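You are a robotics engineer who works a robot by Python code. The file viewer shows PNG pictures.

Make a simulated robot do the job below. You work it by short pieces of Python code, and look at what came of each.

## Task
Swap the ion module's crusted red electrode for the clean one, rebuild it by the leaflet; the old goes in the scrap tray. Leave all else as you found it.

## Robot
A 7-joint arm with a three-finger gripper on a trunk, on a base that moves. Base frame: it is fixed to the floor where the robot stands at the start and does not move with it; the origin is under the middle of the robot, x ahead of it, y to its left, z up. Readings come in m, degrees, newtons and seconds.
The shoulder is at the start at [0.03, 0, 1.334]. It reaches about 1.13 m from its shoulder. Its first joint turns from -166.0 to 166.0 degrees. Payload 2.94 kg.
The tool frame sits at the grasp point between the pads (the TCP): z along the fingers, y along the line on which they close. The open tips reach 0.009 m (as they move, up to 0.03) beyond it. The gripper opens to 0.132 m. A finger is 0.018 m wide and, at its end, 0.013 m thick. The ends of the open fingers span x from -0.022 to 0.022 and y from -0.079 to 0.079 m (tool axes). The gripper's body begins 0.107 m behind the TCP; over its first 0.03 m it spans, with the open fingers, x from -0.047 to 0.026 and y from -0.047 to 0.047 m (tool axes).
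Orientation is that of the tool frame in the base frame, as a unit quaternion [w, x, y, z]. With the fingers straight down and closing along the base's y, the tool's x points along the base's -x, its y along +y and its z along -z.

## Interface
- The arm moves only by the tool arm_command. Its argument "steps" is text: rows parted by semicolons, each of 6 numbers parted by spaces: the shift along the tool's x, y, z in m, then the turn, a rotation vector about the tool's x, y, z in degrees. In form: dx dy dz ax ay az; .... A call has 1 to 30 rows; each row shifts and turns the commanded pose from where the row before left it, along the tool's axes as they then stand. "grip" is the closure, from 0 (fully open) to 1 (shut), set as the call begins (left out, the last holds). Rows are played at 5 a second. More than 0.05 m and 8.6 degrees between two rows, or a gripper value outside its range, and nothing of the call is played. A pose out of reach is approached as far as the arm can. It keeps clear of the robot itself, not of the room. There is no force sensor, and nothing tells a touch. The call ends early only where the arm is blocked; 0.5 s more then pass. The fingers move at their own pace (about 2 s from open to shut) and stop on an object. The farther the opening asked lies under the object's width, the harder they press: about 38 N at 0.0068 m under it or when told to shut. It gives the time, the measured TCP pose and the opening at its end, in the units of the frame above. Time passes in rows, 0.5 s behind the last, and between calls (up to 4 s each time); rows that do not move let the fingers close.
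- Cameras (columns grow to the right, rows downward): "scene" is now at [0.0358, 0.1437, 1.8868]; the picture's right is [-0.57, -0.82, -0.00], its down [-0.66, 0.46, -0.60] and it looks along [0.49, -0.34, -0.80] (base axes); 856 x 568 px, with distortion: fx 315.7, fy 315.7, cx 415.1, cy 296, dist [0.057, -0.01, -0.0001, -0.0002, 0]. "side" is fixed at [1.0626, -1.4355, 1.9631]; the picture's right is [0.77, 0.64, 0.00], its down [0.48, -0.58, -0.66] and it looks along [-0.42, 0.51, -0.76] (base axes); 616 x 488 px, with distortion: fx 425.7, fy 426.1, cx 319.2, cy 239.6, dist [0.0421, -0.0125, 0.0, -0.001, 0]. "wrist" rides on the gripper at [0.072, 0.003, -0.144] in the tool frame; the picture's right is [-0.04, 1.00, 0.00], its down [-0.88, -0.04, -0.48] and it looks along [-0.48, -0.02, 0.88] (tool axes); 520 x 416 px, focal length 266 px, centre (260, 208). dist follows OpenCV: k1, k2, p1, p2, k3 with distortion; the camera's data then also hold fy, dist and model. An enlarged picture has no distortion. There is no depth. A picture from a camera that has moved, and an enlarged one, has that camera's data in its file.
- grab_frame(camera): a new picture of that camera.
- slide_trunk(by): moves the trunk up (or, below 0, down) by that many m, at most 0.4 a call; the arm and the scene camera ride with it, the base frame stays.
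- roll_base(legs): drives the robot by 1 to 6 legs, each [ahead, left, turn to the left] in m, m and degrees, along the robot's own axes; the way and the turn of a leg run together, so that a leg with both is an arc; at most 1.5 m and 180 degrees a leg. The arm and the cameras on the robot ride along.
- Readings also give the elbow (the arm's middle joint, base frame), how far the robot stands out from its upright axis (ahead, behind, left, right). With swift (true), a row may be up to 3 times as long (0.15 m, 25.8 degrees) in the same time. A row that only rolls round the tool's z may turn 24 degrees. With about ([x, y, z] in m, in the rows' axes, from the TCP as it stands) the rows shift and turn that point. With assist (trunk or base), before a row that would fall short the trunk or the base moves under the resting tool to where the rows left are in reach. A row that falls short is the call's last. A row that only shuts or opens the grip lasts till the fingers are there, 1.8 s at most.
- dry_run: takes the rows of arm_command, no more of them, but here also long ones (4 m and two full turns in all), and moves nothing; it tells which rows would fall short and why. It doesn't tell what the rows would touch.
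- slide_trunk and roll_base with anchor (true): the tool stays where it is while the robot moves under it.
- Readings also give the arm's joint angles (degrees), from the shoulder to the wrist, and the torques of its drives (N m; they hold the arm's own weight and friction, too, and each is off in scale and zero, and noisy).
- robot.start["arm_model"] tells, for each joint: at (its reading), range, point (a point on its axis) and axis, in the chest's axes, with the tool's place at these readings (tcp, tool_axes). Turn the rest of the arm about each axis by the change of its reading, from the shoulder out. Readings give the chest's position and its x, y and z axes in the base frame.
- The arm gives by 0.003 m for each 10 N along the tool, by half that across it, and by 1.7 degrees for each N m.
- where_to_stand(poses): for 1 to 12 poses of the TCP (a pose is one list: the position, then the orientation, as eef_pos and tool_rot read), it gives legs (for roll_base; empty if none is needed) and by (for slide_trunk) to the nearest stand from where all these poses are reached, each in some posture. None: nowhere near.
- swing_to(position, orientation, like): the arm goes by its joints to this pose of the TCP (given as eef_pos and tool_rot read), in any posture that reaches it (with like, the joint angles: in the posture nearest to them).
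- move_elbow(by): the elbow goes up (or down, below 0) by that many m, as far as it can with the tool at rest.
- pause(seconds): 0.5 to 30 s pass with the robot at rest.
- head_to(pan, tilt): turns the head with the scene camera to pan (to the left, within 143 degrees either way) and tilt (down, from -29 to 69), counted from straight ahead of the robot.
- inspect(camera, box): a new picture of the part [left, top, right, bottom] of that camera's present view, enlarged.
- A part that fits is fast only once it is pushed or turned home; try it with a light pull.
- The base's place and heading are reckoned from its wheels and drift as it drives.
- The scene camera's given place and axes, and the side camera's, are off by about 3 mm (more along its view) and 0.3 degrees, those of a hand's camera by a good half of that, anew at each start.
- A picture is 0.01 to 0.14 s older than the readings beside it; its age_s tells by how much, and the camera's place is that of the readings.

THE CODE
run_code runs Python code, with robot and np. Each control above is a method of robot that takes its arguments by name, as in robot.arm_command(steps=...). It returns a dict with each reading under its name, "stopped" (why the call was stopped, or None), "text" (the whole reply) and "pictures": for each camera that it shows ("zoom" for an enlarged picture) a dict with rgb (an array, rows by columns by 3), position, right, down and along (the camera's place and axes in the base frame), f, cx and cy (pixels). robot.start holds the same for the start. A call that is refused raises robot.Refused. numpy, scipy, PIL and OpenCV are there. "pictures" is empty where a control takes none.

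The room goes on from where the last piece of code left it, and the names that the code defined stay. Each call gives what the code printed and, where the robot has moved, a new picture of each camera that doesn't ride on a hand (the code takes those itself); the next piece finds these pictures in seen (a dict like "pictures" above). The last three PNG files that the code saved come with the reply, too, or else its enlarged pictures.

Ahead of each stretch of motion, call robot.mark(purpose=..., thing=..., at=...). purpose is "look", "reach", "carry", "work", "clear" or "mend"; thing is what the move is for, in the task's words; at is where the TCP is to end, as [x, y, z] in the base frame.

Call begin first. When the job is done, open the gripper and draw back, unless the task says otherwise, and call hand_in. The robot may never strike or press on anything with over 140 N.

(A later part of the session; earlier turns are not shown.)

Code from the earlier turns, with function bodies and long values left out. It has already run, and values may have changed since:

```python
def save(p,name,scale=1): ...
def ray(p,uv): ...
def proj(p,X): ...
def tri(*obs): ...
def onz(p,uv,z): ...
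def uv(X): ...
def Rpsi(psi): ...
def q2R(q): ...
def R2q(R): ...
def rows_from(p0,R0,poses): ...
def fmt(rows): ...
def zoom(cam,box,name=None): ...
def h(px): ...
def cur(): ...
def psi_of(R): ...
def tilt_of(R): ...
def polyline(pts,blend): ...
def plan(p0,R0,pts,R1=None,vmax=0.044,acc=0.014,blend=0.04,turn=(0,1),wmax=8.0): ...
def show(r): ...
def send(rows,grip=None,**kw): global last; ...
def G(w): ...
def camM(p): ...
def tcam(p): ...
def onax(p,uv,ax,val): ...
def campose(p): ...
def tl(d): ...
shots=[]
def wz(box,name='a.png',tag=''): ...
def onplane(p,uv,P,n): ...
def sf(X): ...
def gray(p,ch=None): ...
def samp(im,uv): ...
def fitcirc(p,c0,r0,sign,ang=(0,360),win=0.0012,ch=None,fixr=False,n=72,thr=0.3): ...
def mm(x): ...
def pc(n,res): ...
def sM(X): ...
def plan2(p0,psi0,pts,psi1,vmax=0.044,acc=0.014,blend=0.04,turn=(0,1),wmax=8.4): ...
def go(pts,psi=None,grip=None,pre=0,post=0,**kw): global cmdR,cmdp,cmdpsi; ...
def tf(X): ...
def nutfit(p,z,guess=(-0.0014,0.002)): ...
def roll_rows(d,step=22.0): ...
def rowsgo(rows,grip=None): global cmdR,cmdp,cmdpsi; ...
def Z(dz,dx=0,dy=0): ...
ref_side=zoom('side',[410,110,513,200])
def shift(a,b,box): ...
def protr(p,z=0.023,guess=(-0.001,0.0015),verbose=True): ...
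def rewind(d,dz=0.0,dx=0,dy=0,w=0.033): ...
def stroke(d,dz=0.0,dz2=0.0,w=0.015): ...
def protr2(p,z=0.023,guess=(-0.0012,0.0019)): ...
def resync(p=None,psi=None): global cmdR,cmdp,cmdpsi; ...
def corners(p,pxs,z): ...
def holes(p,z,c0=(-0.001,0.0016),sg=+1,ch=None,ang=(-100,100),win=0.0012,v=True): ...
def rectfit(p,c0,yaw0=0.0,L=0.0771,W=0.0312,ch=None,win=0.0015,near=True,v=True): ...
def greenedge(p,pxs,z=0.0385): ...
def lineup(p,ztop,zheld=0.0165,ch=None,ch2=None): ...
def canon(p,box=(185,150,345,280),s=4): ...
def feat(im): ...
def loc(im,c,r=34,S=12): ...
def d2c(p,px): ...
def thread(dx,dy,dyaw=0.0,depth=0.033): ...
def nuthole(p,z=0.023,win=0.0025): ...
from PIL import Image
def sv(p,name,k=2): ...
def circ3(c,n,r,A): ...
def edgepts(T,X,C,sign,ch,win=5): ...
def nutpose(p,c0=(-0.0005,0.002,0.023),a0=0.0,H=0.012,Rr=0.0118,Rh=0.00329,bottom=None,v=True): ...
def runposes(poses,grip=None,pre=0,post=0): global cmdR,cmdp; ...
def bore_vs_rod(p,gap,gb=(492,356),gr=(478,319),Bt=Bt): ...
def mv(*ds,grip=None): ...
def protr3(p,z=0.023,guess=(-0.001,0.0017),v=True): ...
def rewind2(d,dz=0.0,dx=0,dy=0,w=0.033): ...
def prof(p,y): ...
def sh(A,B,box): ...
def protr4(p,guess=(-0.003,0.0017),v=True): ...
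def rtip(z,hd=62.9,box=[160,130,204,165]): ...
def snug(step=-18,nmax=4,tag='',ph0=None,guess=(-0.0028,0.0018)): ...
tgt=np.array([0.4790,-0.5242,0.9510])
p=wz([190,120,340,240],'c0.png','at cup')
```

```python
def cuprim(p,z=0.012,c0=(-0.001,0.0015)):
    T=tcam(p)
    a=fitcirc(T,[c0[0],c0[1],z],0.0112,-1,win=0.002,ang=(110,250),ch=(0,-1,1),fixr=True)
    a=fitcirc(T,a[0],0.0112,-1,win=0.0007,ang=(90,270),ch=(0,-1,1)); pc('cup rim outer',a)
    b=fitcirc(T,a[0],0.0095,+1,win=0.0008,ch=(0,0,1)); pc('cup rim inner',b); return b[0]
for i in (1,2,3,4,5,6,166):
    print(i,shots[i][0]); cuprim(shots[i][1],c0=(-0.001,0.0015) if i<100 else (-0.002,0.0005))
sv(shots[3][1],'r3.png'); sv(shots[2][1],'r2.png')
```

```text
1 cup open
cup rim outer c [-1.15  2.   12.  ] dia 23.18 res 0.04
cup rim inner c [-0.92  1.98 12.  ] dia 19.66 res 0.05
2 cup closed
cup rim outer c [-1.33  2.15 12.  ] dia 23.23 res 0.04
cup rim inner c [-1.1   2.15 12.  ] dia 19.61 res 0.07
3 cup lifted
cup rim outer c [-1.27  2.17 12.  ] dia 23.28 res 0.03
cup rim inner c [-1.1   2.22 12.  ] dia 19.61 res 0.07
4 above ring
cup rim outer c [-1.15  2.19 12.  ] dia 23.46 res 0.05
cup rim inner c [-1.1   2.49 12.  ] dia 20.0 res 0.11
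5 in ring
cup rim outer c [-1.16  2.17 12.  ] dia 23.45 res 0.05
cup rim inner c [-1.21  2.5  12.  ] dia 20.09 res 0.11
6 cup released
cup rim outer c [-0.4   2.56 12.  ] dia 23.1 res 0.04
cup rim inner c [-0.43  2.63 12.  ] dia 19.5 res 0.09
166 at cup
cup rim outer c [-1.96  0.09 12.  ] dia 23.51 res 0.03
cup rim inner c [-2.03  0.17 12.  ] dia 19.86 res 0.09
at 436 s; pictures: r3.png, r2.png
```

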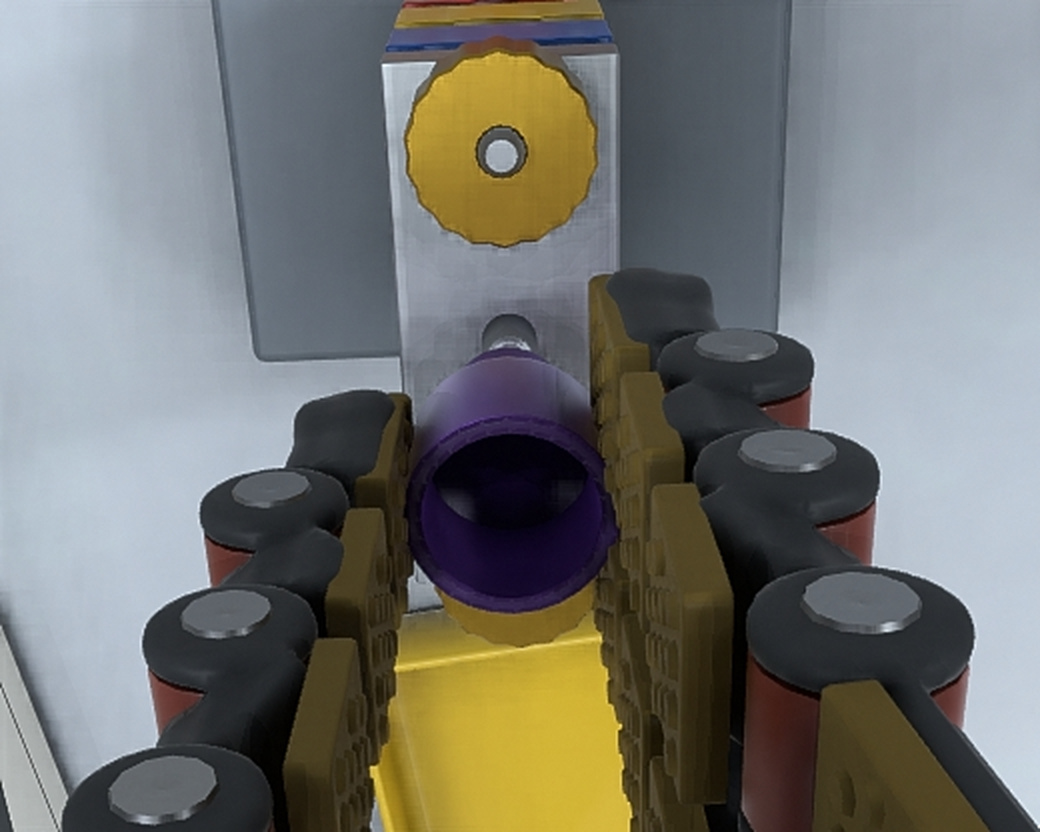

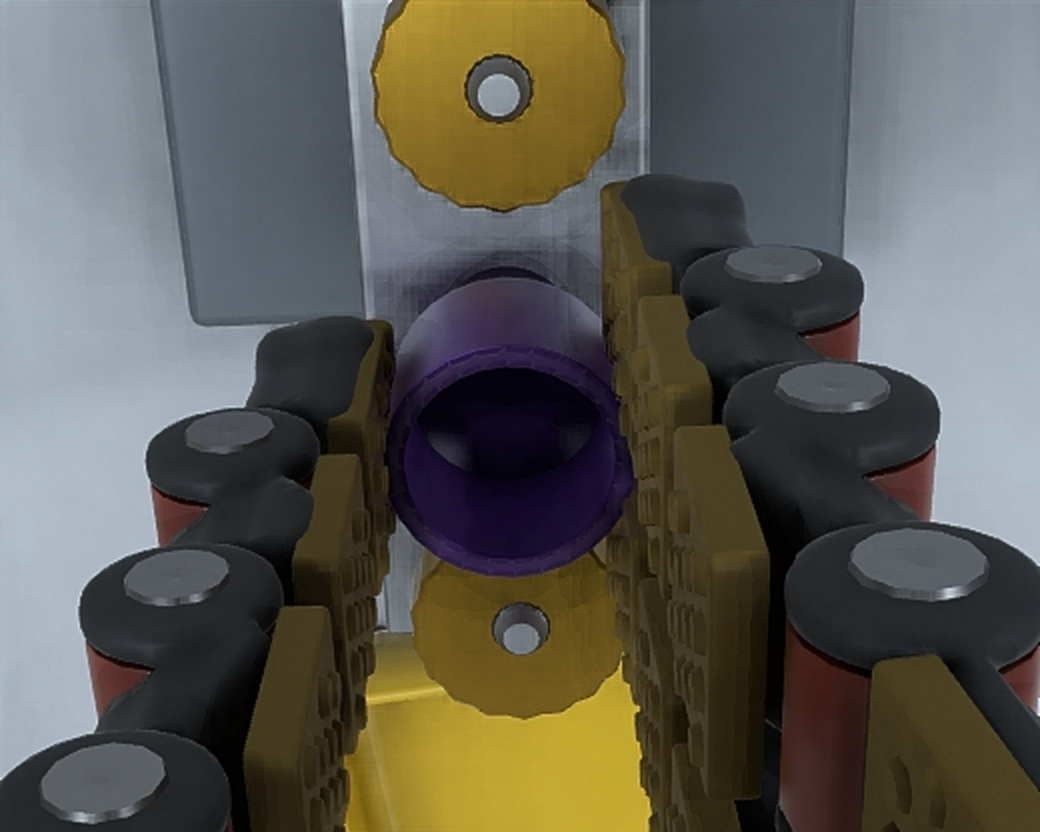

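```python
r=rowsgo([Z(0,-0.0009,-0.0021)]+[Z(0)]*5,grip=G(0.0165))
p=wz([190,120,340,240],'c2.png','cup closed 2'); cuprim(p)
robot.mark(purpose='carry',thing='purple cup',at=[0.6967,-0.1280,1.102])
r=go([tl([0,0,-0.018])],acc=0.001,vmax=0.004)
p=wz([225,150,305,214],'c3.png','cup lift test'); cuprim(p)
```

```text
t 437.8 pos [0.4763, -0.5235, 0.9529] psi 214.91 tilt [ 0.03 -0.11] w 0.0217 stop None 
  q [52.7, 15.6, 49.0, 100.7, 0.2, 14.4, -72.8] tau [-0.5, -25.82, -18.34, -7.8, -0.04, 0.32, 0.29]
  rows 6 cmd [ 0.4809 -0.5254  0.951 ] psi 215.00 meas-cmd mm [-4.6  1.9  1.9] dpsi -0.09
  shot 167 cam-derived [ 0.4755 -0.5216  0.9508] psi 214.82 tilt [ 0.03 -0.07] minus cmd mm [-5.4  3.8 -0.2]
cup rim outer c [-1.53  2.1  12.  ] dia 23.7 res 0.04
cup rim inner c [-1.64  2.43 12.  ] dia 20.25 res 0.12
t 439.5 pos [0.4758, -0.5235, 0.9702] psi 214.91 tilt [ 0.03 -0.11] w 0.0217 stop None 
  q [52.7, 13.6, 48.1, 101.9, 0.1, 16.0, -72.8] tau [0.51, -25.43, -18.47, -8.42, 0.07, 0.16, 0.04]
  rows 8 cmd [ 0.4809 -0.5254  0.969 ] psi 215.00 meas-cmd mm [-5.1  1.9  1.2]
  shot 168 cam-derived [ 0.4759 -0.5219  0.968 ] psi 214.86 tilt [-0.1  -0.12] minus cmd mm [-5.   3.5 -1. ]
cup rim outer c [-1.6   2.15 12.  ] dia 23.69 res 0.04
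cup rim inner c [-1.61  2.45 12.  ] dia 20.16 res 0.1
at 440 s; pictures: scene, side, c2.png, c3.png
```

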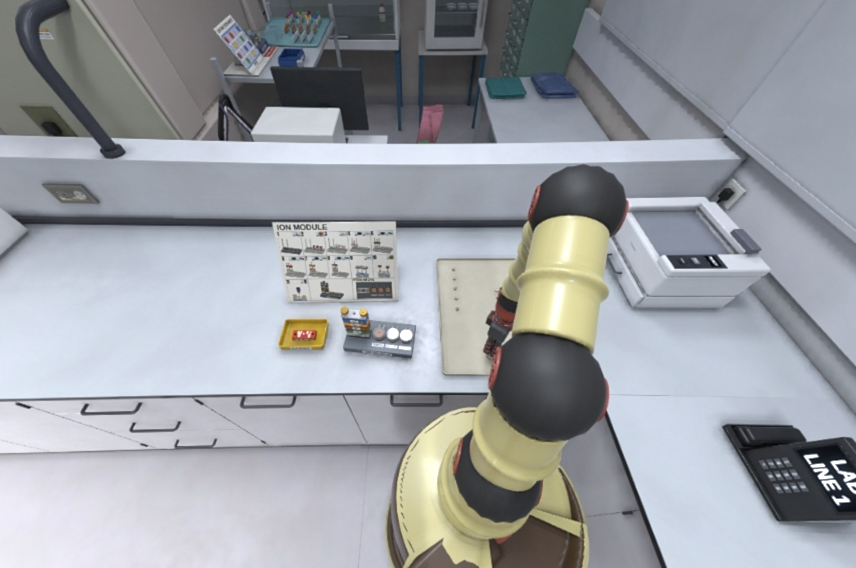

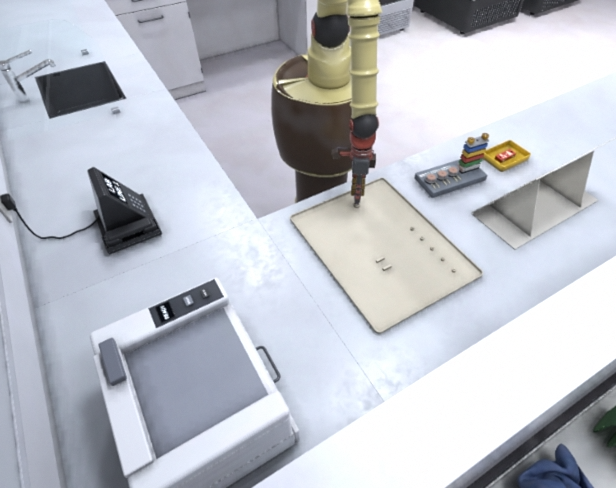

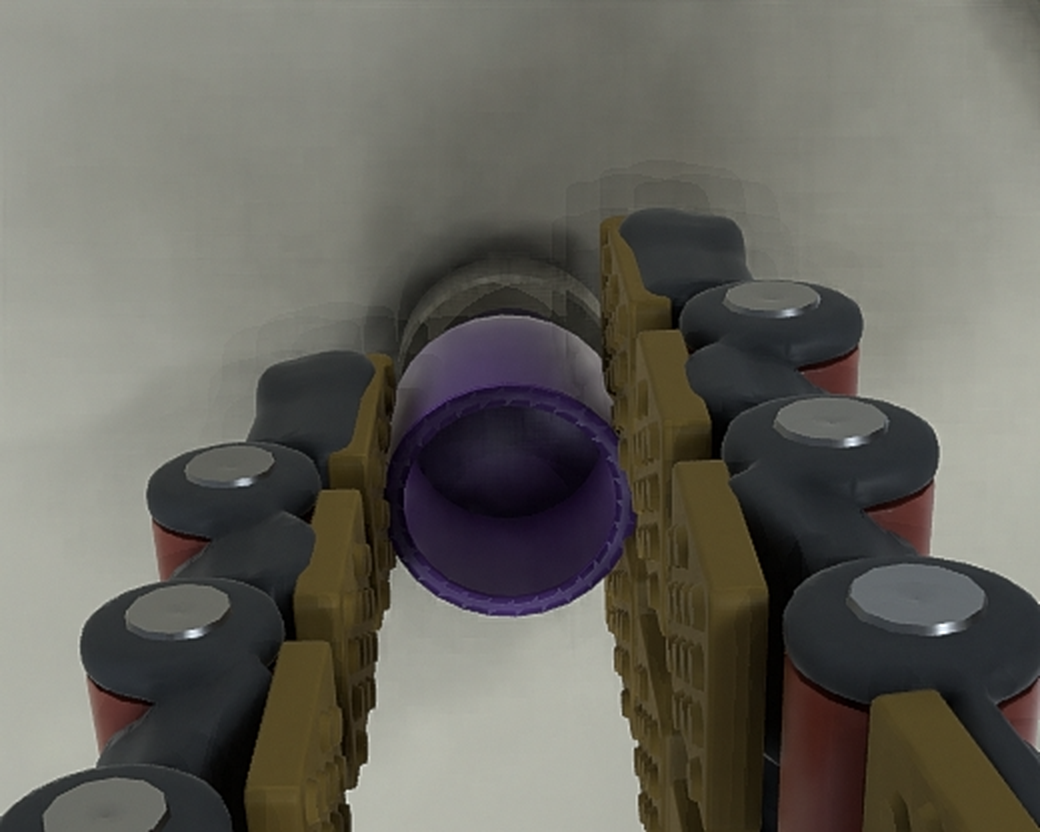

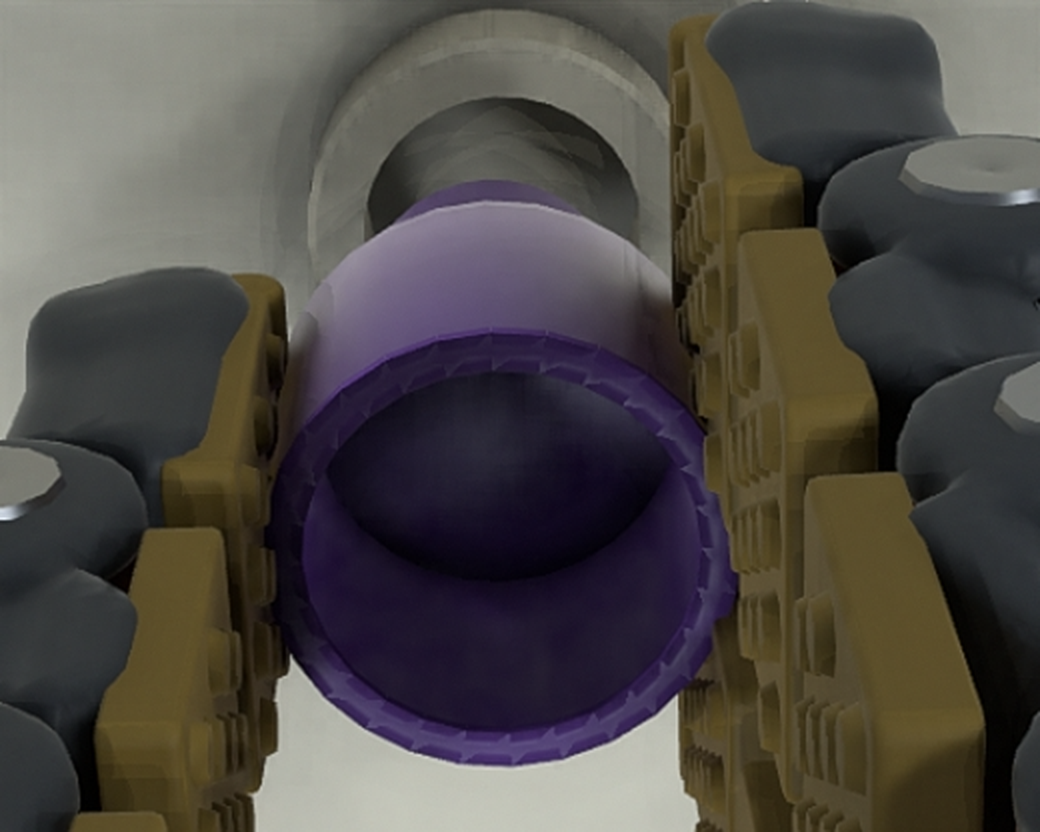

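```python
tgt=np.array([0.6962,-0.1283,1.127])
pts=[[0.490,-0.505,1.06],[0.62,-0.25,1.155],[0.6962,-0.1283,1.153],tgt]
r=go(pts,242.8,acc=0.005,vmax=0.034,turn=(0.05,0.97),blend=0.03)
p=wz([235,128,295,176],'c4.png','cup above spigot')
p2=wz([180,95,350,231],'c5.png','cup above spigot wide'); cuprim(p2)
```

```text
t 445.3 pos [0.6914, -0.1275, 1.1266] psi 242.77 tilt [ 0.31 -0.08] w 0.0217 stop None 
  q [1.5, 15.3, 32.6, 89.3, -0.2, 42.5, -49.0] tau [0.25, -31.19, -22.77, -15.76, 0.19, 0.27, 0.3]
  rows 23 cmd [ 0.6962 -0.1283  1.127 ] psi 242.80 meas-cmd mm [-4.8  0.8 -0.4]
  shot 169 cam-derived [ 0.6909 -0.1248  1.1261] psi 242.75 tilt [ 0.13 -0.23] minus cmd mm [-5.3  3.5 -0.9]
  shot 170 cam-derived [ 0.6909 -0.1248  1.1261] psi 242.75 tilt [ 0.13 -0.23] minus cmd mm [-5.3  3.5 -0.9]
cup rim outer c [-1.75  2.12 12.  ] dia 23.53 res 0.05
cup rim inner c [-1.64  2.22 12.  ] dia 19.76 res 0.09
at 445 s; pictures: scene, side, c4.png, c5.png
```

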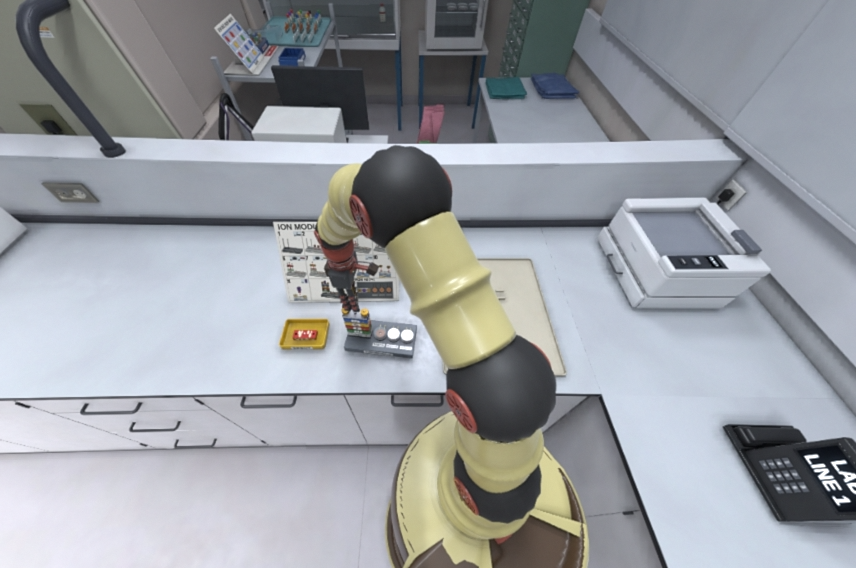

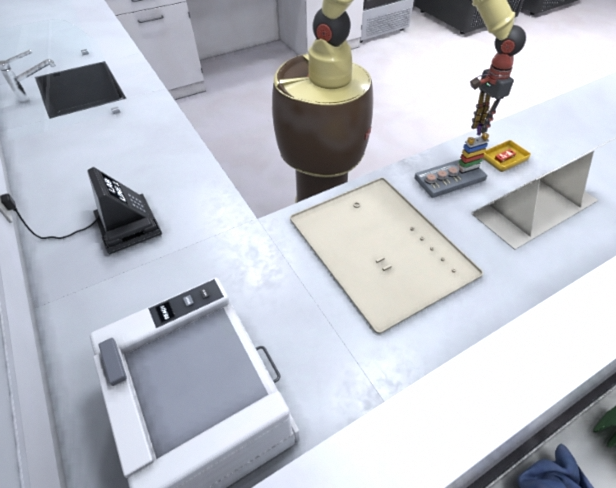

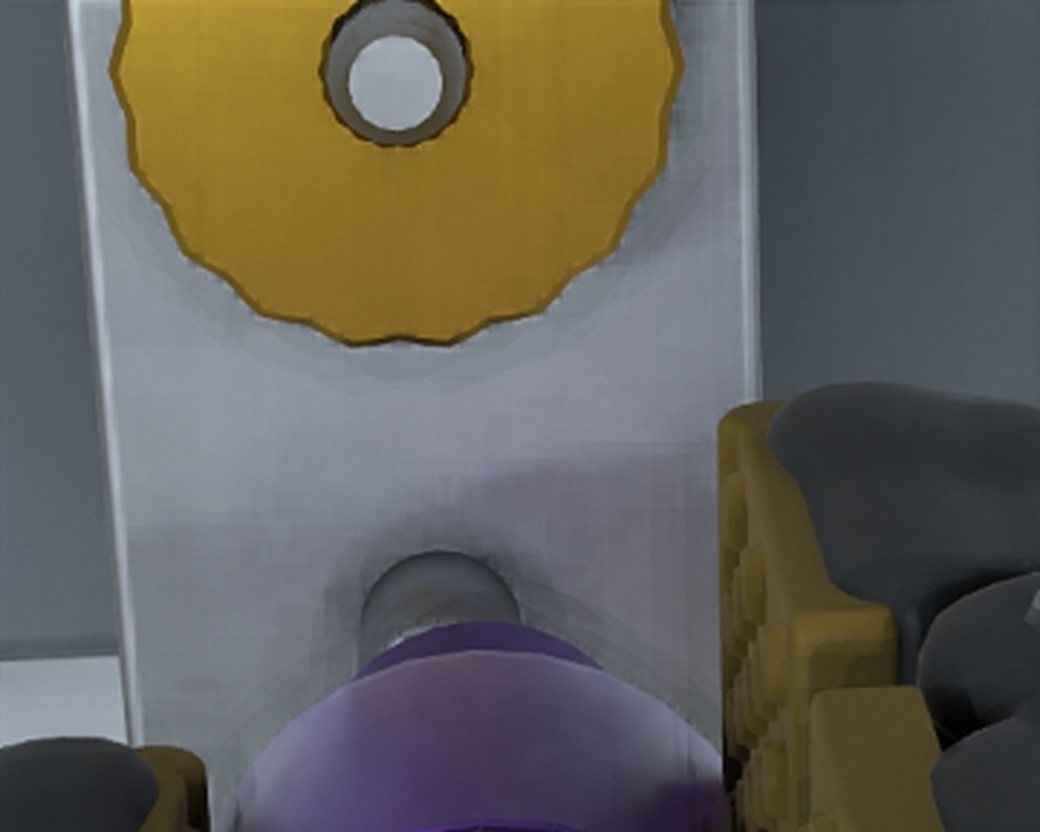

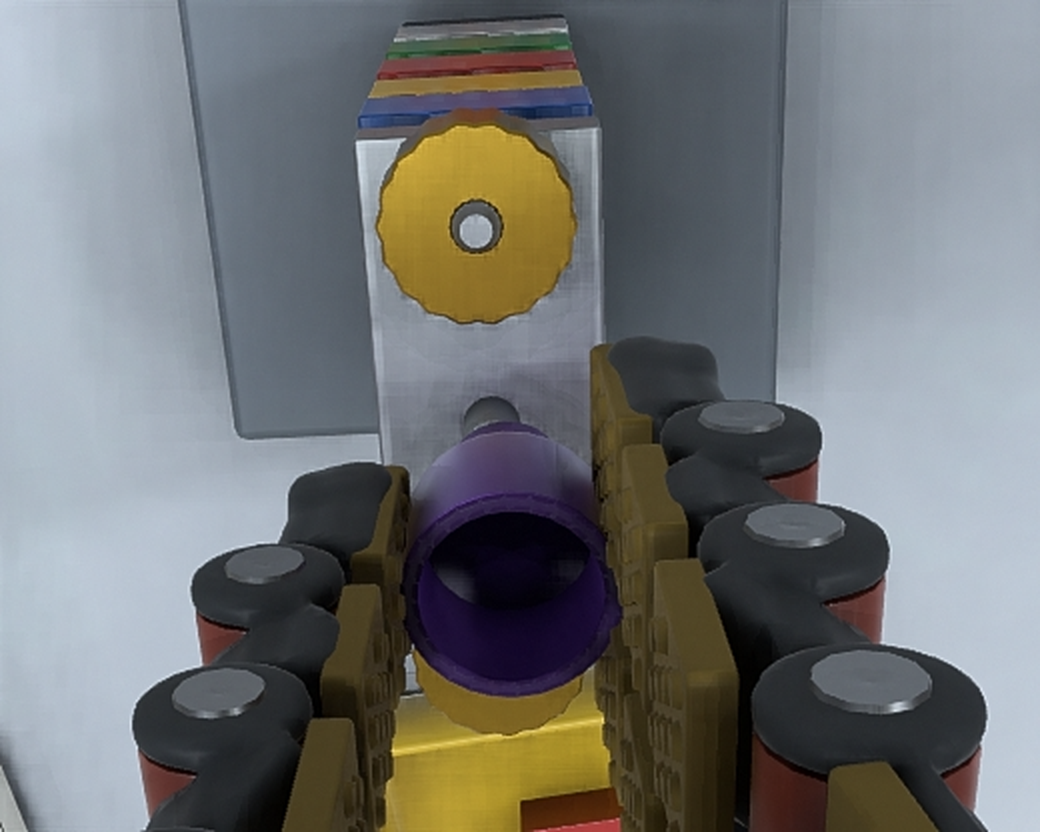

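```python
def cupmeas(p,ztip,zfoot,gs,v=True,spig=True):
    T=tcam(p); best=None
    for dx in (-0.002,0,0.002):
        for dy in (-0.001,0,0.001):
            a=fitcirc(T,[0.0288+dx,gs+dy,ztip],0.002,-1,win=0.001,ch=(0,0,1)); sc=a[2]+abs(a[1]-0.002)
            if best is None or sc<best[0]: best=(sc,a)
    a=best[1]; pc('  rod tip',a); s=None
    if spig:
        s=fitcirc(T,[a[0][0]-0.030,a[0][1]+0.0005,ztip+0.0165],0.004,+1,win=0.0012,ang=(-75,75)); pc('  spigot base',s)
        s=fitcirc(T,s[0],0.004,+1,win=0.0005,ang=(-75,75),fixr=True); pc('  spigot base r4',s); print('   spigot - tip',mm(s[0]-a[0]))
    f=fitcirc(T,[-0.0012,0.002,zfoot],0.0075,0,win=0.0012,ang=(-35,35),fixr=True,ch=(1,-2,1)); pc('  foot',f)
    return a[0],None if s is None else s[0],f[0]
print('first: seated'); cupmeas(shots[2][1],0.0320,0.0485,0.002,spig=False)
print('first: lifted'); cupmeas(shots[3][1],0.0570,0.0485,0.002)
print('now wide'); cupmeas(shots[170][1],0.0552,0.0477,-0.0005)
print('now zoom'); cupmeas(shots[169][1],0.0552,0.0477,-0.0005)
for i in (2,3,170):
    P,R=campose(shots[i][1]); print(i,P,'vertical in tool',np.degrees((R.T@[0,0,-1])[:2]))
    T=tcam(shots[i][1]); b=fitcirc(T,[-0.0012,0.002,0.032],0.0114,0,win=0.0012,ang=(-50,50),fixr=True); pc('body lower edge',b)
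```

```text
first: seated
  rod tip c [28.41  2.41 32.  ] dia 3.97 res 0.02
  foot c [-0.45 -0.42 48.5 ] dia 15.0 res 0.13
first: lifted
  rod tip c [27.75  2.5  57.  ] dia 3.98 res 0.03
  spigot base c [-1.78  2.56 73.5 ] dia 7.8 res 0.04
  spigot base r4 c [-1.9   2.55 73.5 ] dia 8.0 res 0.05
   spigot - tip [-29.65   0.05  16.5 ]
  foot c [-1.83  2.15 48.5 ] dia 15.0 res 0.05
now wide
  rod tip c [27.15 -0.5  55.2 ] dia 3.95 res 0.03
  spigot base c [-2.94  0.12 71.7 ] dia 7.89 res 0.03
  spigot base r4 c [-3.01  0.12 71.7 ] dia 8.0 res 0.03
   spigot - tip [-30.16   0.62  16.5 ]
  foot c [-1.9   2.04 47.7 ] dia 15.0 res 0.04
now zoom
  rod tip c [27.16 -0.53 55.2 ] dia 3.95 res 0.01
  spigot base c [-2.93  0.13 71.7 ] dia 7.95 res 0.02
  spigot base r4 c [-2.96  0.13 71.7 ] dia 8.0 res 0.02
   spigot - tip [-30.13   0.66  16.5 ]
  foot c [-1.84  1.99 47.7 ] dia 15.0 res 0.01
2 [ 0.6942 -0.1258  1.1034] vertical in tool [-0.3513  0.2124]
body lower edge c [-1.08  2.11 32.  ] dia 22.8 res 0.06
3 [ 0.6943 -0.1268  1.1274] vertical in tool [-0.2485  0.3316]
body lower edge c [-1.06  2.14 32.  ] dia 22.8 res 0.06
170 [ 0.6909 -0.1248  1.1261] vertical in tool [-0.1437  0.2157]
body lower edge c [-1.45  2.09 32.  ] dia 22.8 res 0.06
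at 445 s; pictures: none, as the robot has not moved
```

```python
r=rowsgo([Z(0.002,-0.0009,-0.0011),Z(0.004,-0.0008,-0.0010),Z(0.0035),Z(0.002),Z(0.001)])
p=wz([235,128,295,176],'c6.png','cup near spigot')
cupmeas(p,0.0432,0.0477,0.0016,spig=False)
z=zoom('side',[452,105,512,165],'c7.png')
```

```text
t 446.6 pos [0.6952, -0.1256, 1.1147] psi 242.77 tilt [ 0.31 -0.08] w 0.0217 stop None 
  q [1.4, 16.7, 32.9, 88.4, -0.2, 41.6, -49.0] tau [0.94, -31.57, -21.73, -15.19, 0.16, 0.07, 0.15]
  rows 5 cmd [ 0.6988 -0.1277  1.1145] psi 242.80 meas-cmd mm [-3.6  2.1  0.2] dpsi -0.03
  shot 171 cam-derived [ 0.696  -0.1247  1.1142] psi 242.65 tilt [ 0.18 -0.27] minus cmd mm [-2.8  3.  -0.3]
  rod tip c [30.45  2.91 43.2 ] dia 3.95 res 0.01
  foot c [-1.84  1.99 47.7 ] dia 15.0 res 0.01
at 447 s; pictures: scene, side, c6.png, c7.png
```

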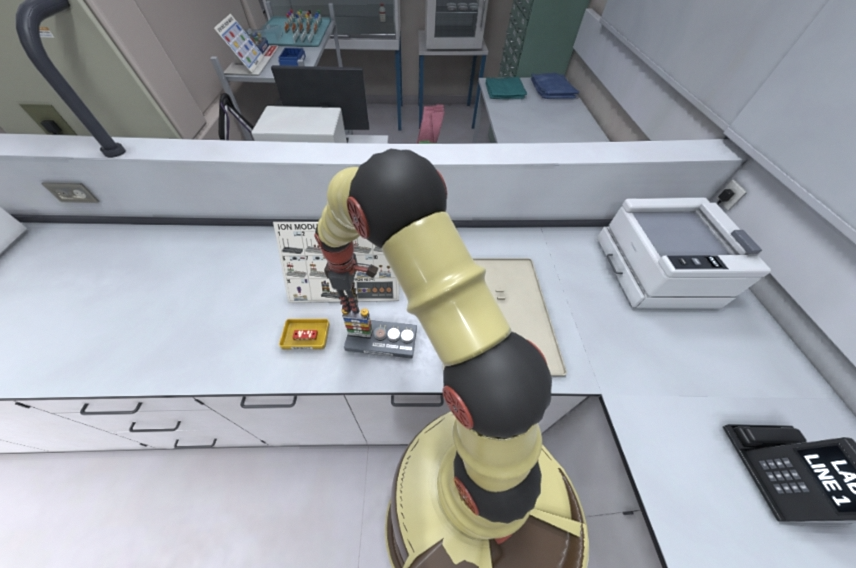

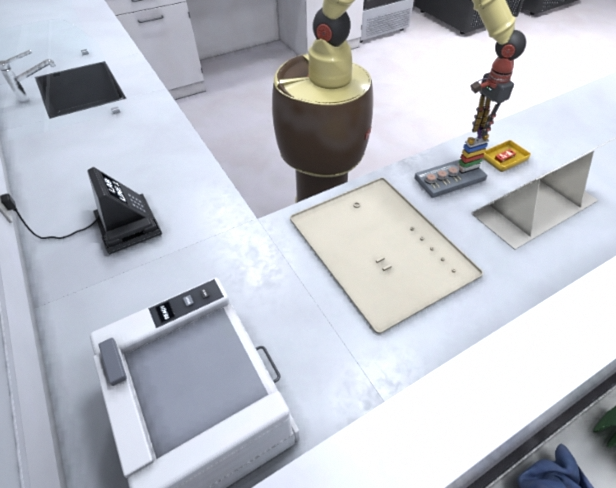

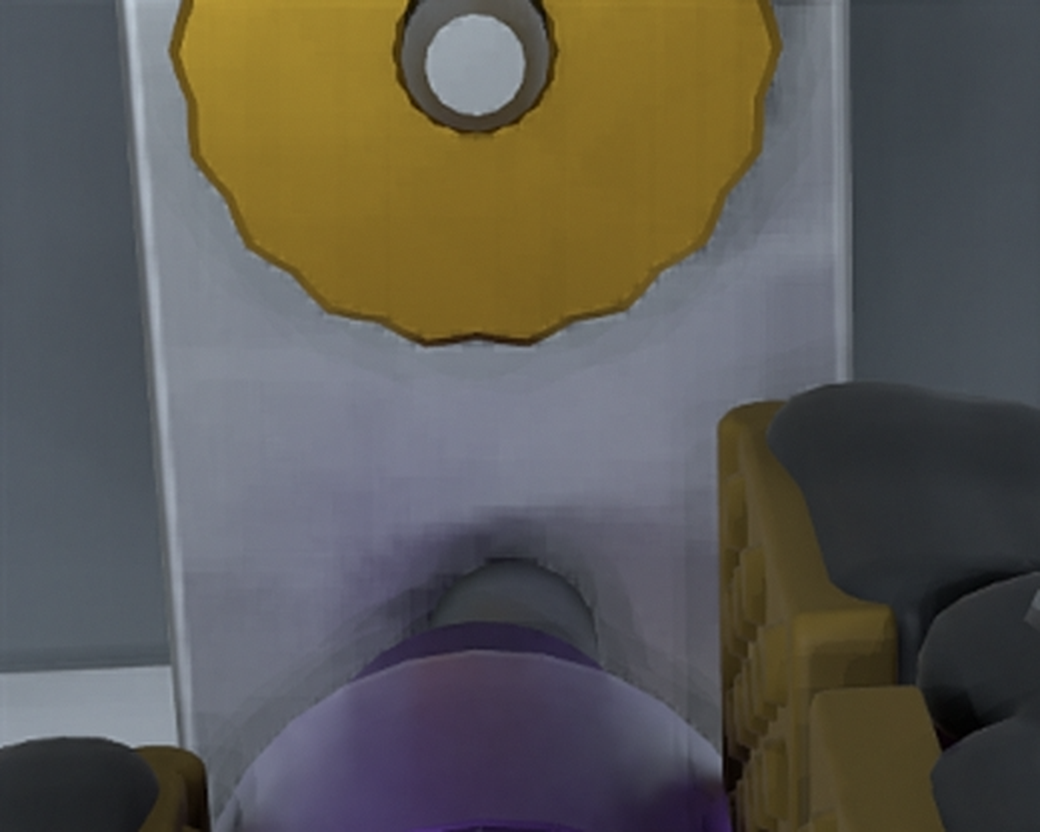

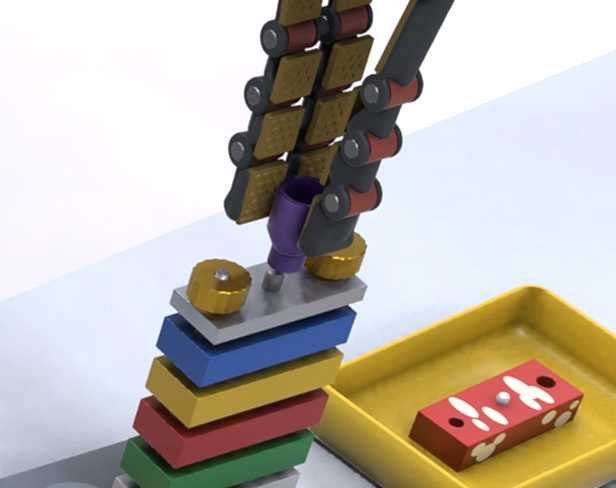

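```python
r=rowsgo([Z(0.0005,0.0007,0.0005),Z(0.0007,0.0006,0.0005)])
p=wz([235,128,295,176],'c8.png','cup near spigot 2')
cupmeas(p,0.0420,0.0477,0.0016,spig=False)
```

```text
t 447.4 pos [0.6935, -0.1254, 1.1139] psi 242.77 tilt [ 0.31 -0.08] w 0.0217 stop None 
  q [1.4, 16.3, 33.1, 88.9, -0.2, 41.3, -48.9] tau [-0.79, -31.62, -21.58, -15.38, 0.06, 0.18, 0.22]
  rows 2 cmd [ 0.6974 -0.1284  1.1133] psi 242.80 meas-cmd mm [-3.9  3.   0.6] dpsi -0.03
  shot 172 cam-derived [ 0.6923 -0.1243  1.1128] psi 242.77 tilt [ 0.17 -0.31] minus cmd mm [-5.1  4.1 -0.5]
  rod tip c [28.94  1.12 42.  ] dia 3.95 res 0.01
  foot c [-1.85  2.01 47.7 ] dia 15.0 res 0.01
at 447 s; pictures: scene, side, c8.png
```

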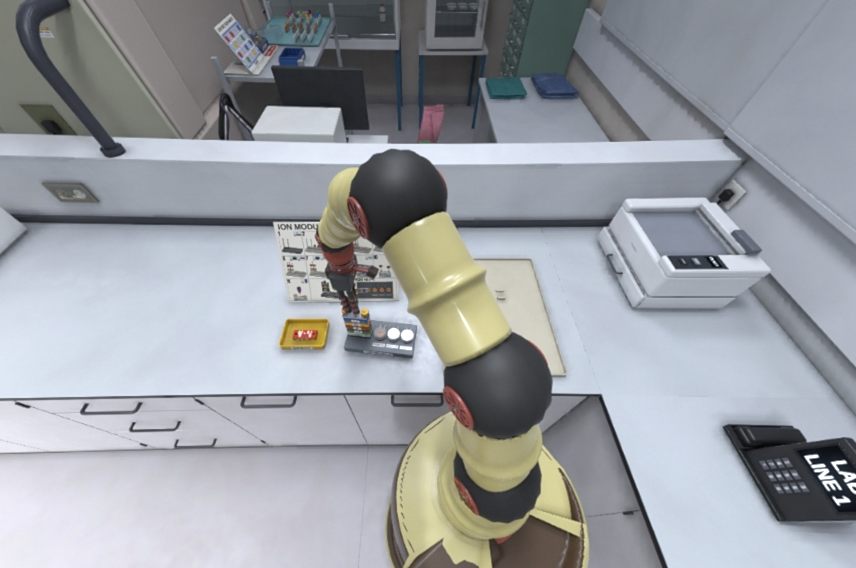

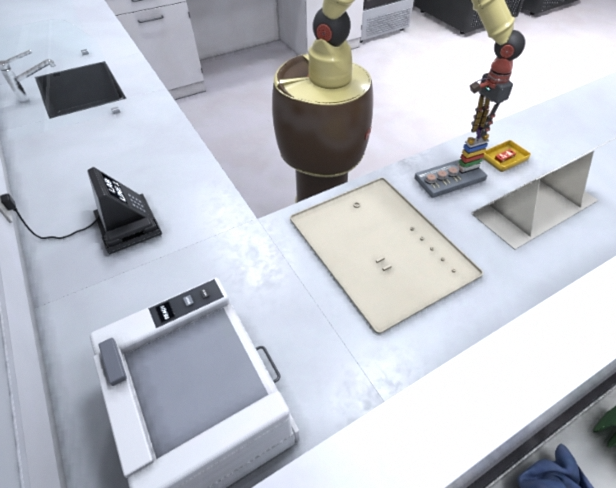

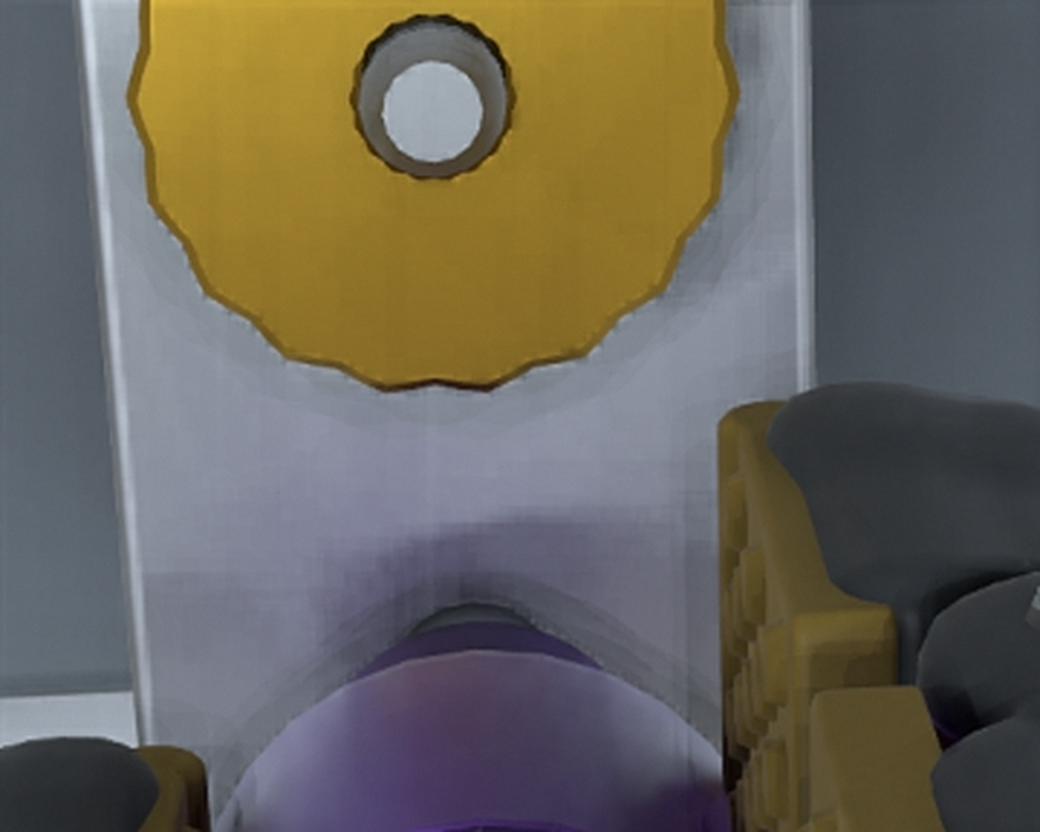

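```python
r=rowsgo([Z(0.0012),Z(0.0012),Z(0.0012),Z(0.0012),Z(0.0012)])
p=wz([235,128,295,176],'c9.png','cup entering')
cupmeas(p,0.0360,0.0477,0.0016,spig=False)
z=zoom('side',[452,105,512,165],'c10.png')
```

```text
t 448.9 pos [0.6946, -0.1268, 1.1077] psi 242.77 tilt [ 0.31 -0.08] w 0.0217 stop None 
  q [1.4, 16.8, 33.3, 88.7, -0.2, 40.7, -49.0] tau [0.16, -30.84, -21.0, -14.99, 0.09, 0.11, 0.28]
  rows 5 cmd [ 0.6974 -0.1284  1.1073] psi 242.80 meas-cmd mm [-2.8  1.6  0.4] dpsi -0.03
  shot 173 cam-derived [ 0.6936 -0.1244  1.1072] psi 242.77 tilt [ 0.19 -0.15] minus cmd mm [-3.8  4.  -0.1]
  rod tip c [28.92  1.51 36.  ] dia 3.94 res 0.01
  foot c [-1.84  2.03 47.7 ] dia 15.0 res 0.03
at 449 s; pictures: scene, side, c9.png, c10.png
```

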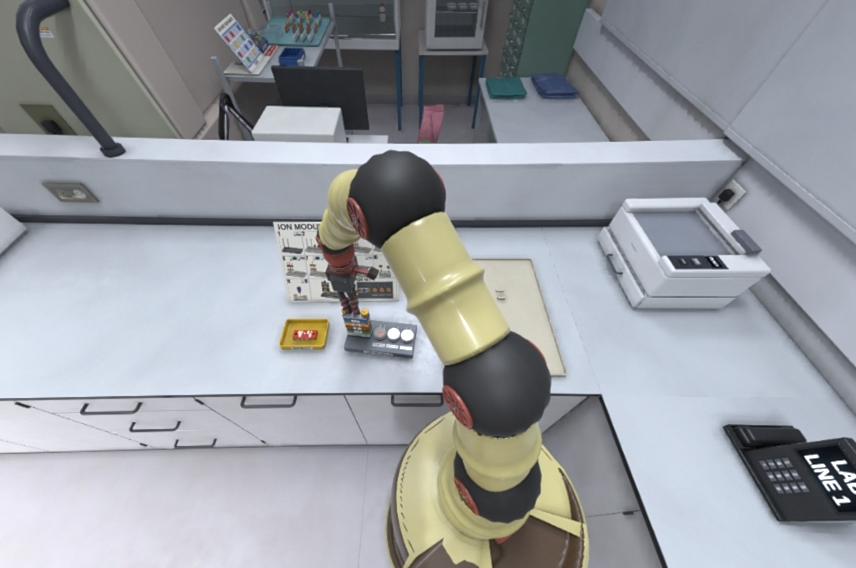

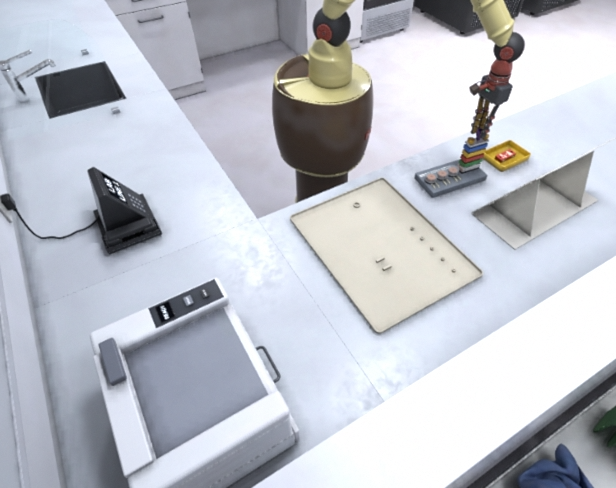

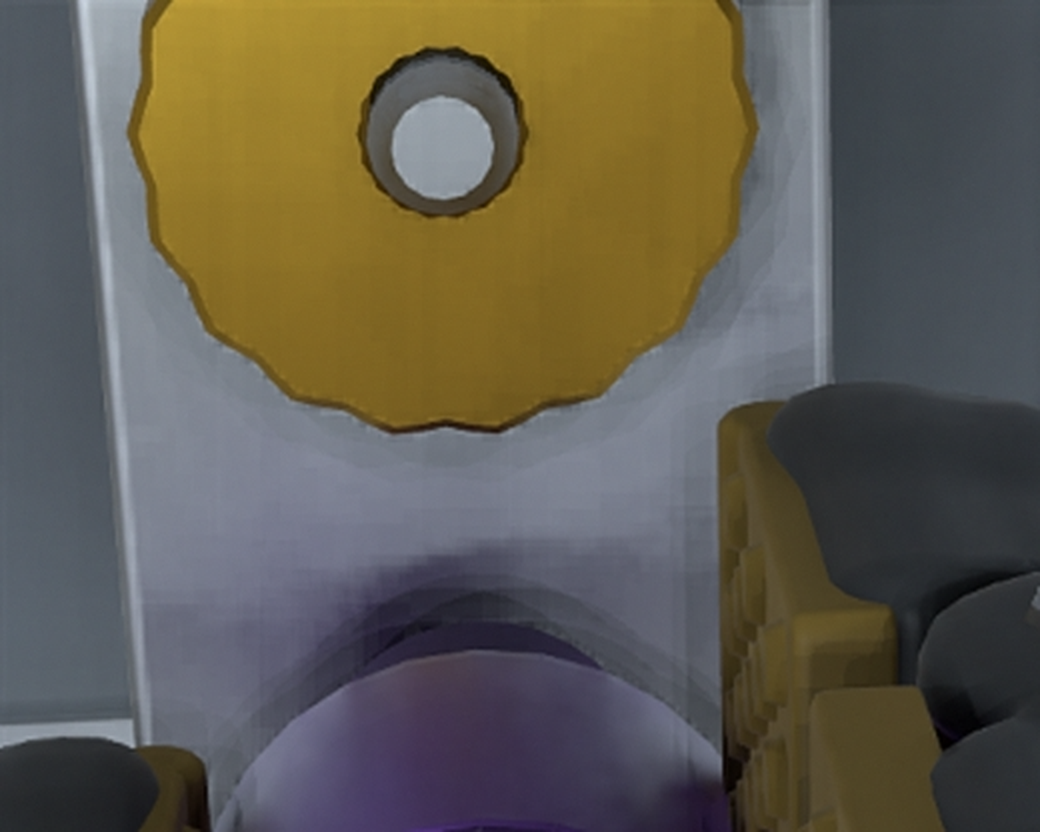

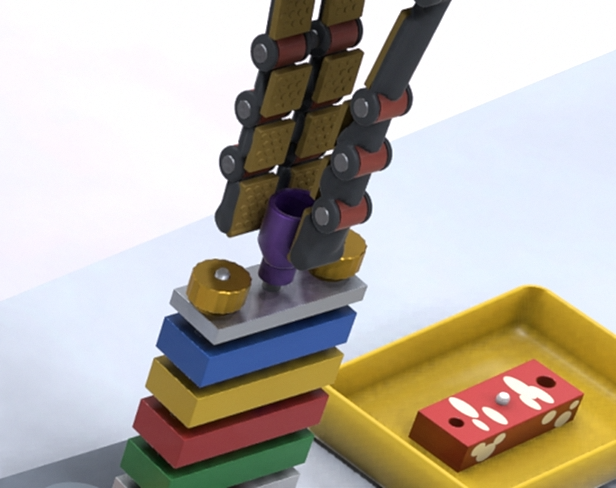

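```python
robot.mark(purpose='work',thing='purple cup',at=[0.6974,-0.1284,1.1015])
r=rowsgo([Z(0.0015),Z(0.002),Z(0.002),Z(0.002),Z(0.0015),Z(0.001)])
p=wz([235,128,295,176],'c11.png','cup pressed')
cupmeas(p,0.0312,0.0477,0.0016,spig=False)
p2=wz([190,125,340,245],'c12.png','cup pressed wide'); cuprim(p2)
z=zoom('side',[452,105,512,165],'c13.png')
```

```text
t 450.1 pos [0.694, -0.1257, 1.1029] psi 242.77 tilt [ 0.31 -0.08] w 0.0217 stop None 
  q [1.4, 17.4, 33.5, 88.3, -0.3, 40.3, -48.9] tau [-1.82, -24.79, -17.29, -11.69, 0.3, -0.13, 0.2]
  rows 6 cmd [ 0.6974 -0.1284  1.0973] psi 242.80 meas-cmd mm [-3.4  2.7  5.6] dpsi -0.03
  shot 174 cam-derived [ 0.6942 -0.1255  1.1028] psi 242.77 tilt [ 0.31 -0.34] minus cmd mm [-3.2  3.   5.5]
  rod tip c [28.57  1.4  31.2 ] dia 3.98 res 0.02
  foot c [-1.75  1.98 47.7 ] dia 15.0 res 0.09
  shot 175 cam-derived [ 0.6942 -0.1255  1.1028] psi 242.77 tilt [ 0.31 -0.34] minus cmd mm [-3.2  3.   5.5]
cup rim outer c [-1.72  2.15 12.  ] dia 23.57 res 0.06
cup rim inner c [-1.64  2.19 12.  ] dia 19.79 res 0.07
at 450 s; pictures: scene, side, c11.png, c12.png, c13.png
```

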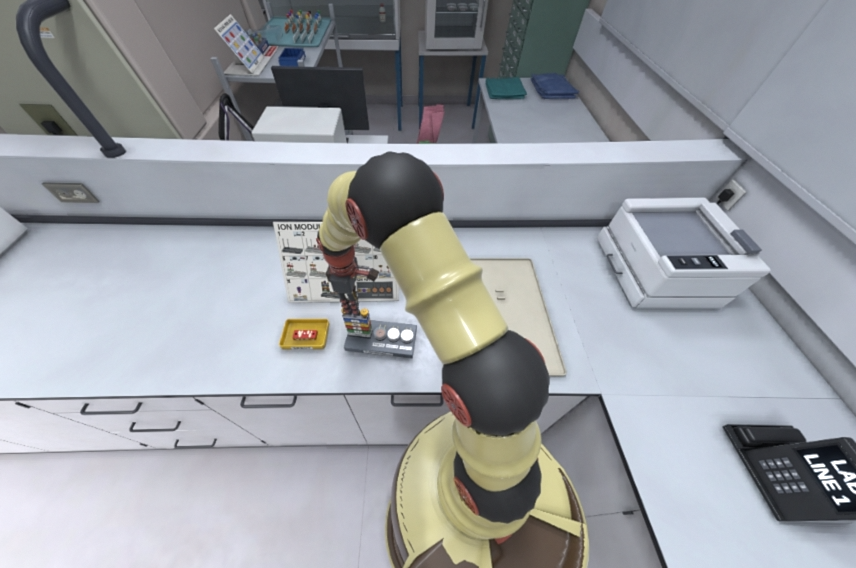

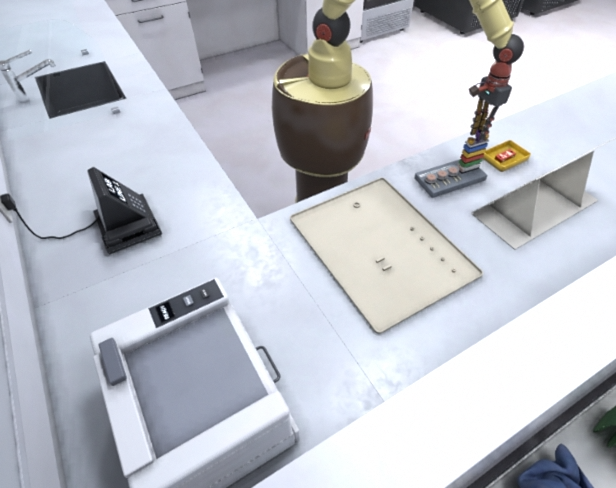

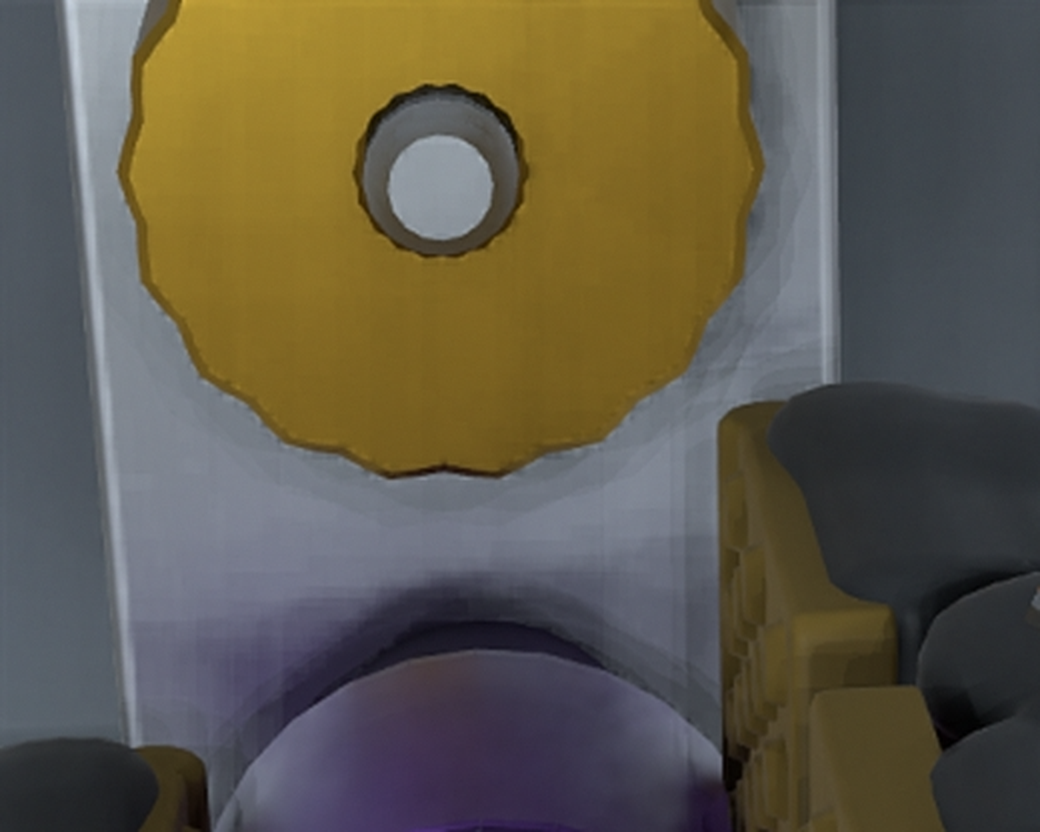

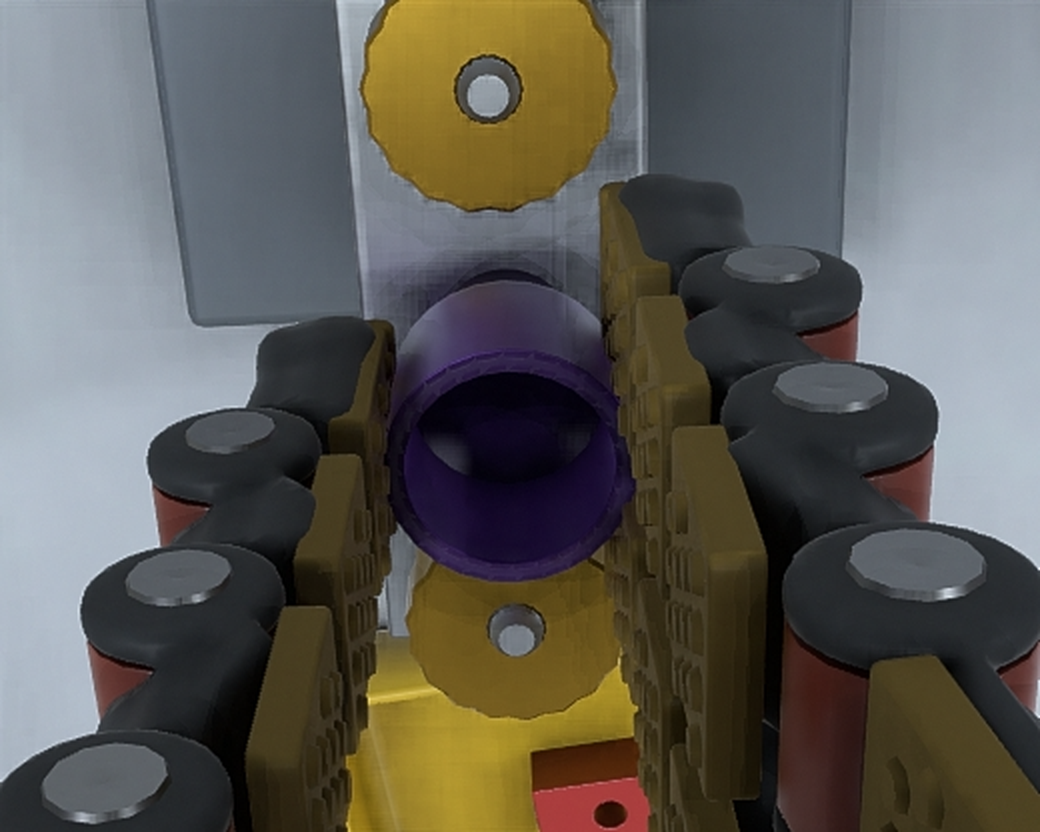

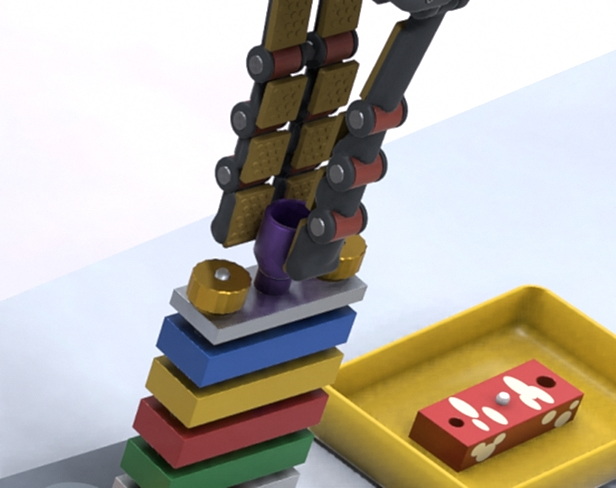

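```python
r=rowsgo([Z(-0.002),Z(-0.0025),Z(-0.0015),Z(-0.001)])
p=wz([235,128,295,176],'c14.png','cup pull')
cupmeas(p,0.0312,0.0477,0.0016,spig=False)
z=zoom('side',[452,105,512,165],'c15.png')
A2=np.asarray(Image.open('c13.png').convert('RGB')); B2=np.asarray(z['rgb']).astype(np.uint8)
print('cup shift px',sh(A2,B2,(250,225,285,280)),'nut',sh(A2,B2,(185,255,250,315)))
```

```text
t 451.0 pos [0.6941, -0.1257, 1.1029] psi 242.77 tilt [ 0.28 -0.23] w 0.0217 stop None 
  q [1.4, 17.2, 33.5, 88.5, -0.3, 40.3, -48.8] tau [-2.58, -32.86, -21.93, -16.16, 0.25, 0.02, 0.14]
  rows 4 cmd [ 0.6974 -0.1284  1.1043] psi 242.80 meas-cmd mm [-3.3  2.7 -1.4] dpsi -0.03
  shot 176 cam-derived [ 0.6943 -0.1256  1.1028] psi 242.76 tilt [ 0.27 -0.36] minus cmd mm [-3.   2.9 -1.5]
  rod tip c [28.63  1.7  31.2 ] dia 3.96 res 0.01
  foot c [-1.72  2.23 47.7 ] dia 15.0 res 0.05
cup shift px [0.26 0.43] nut [ 0.01 -0.  ]
at 451 s; pictures: scene, side, c14.png, c15.png
```

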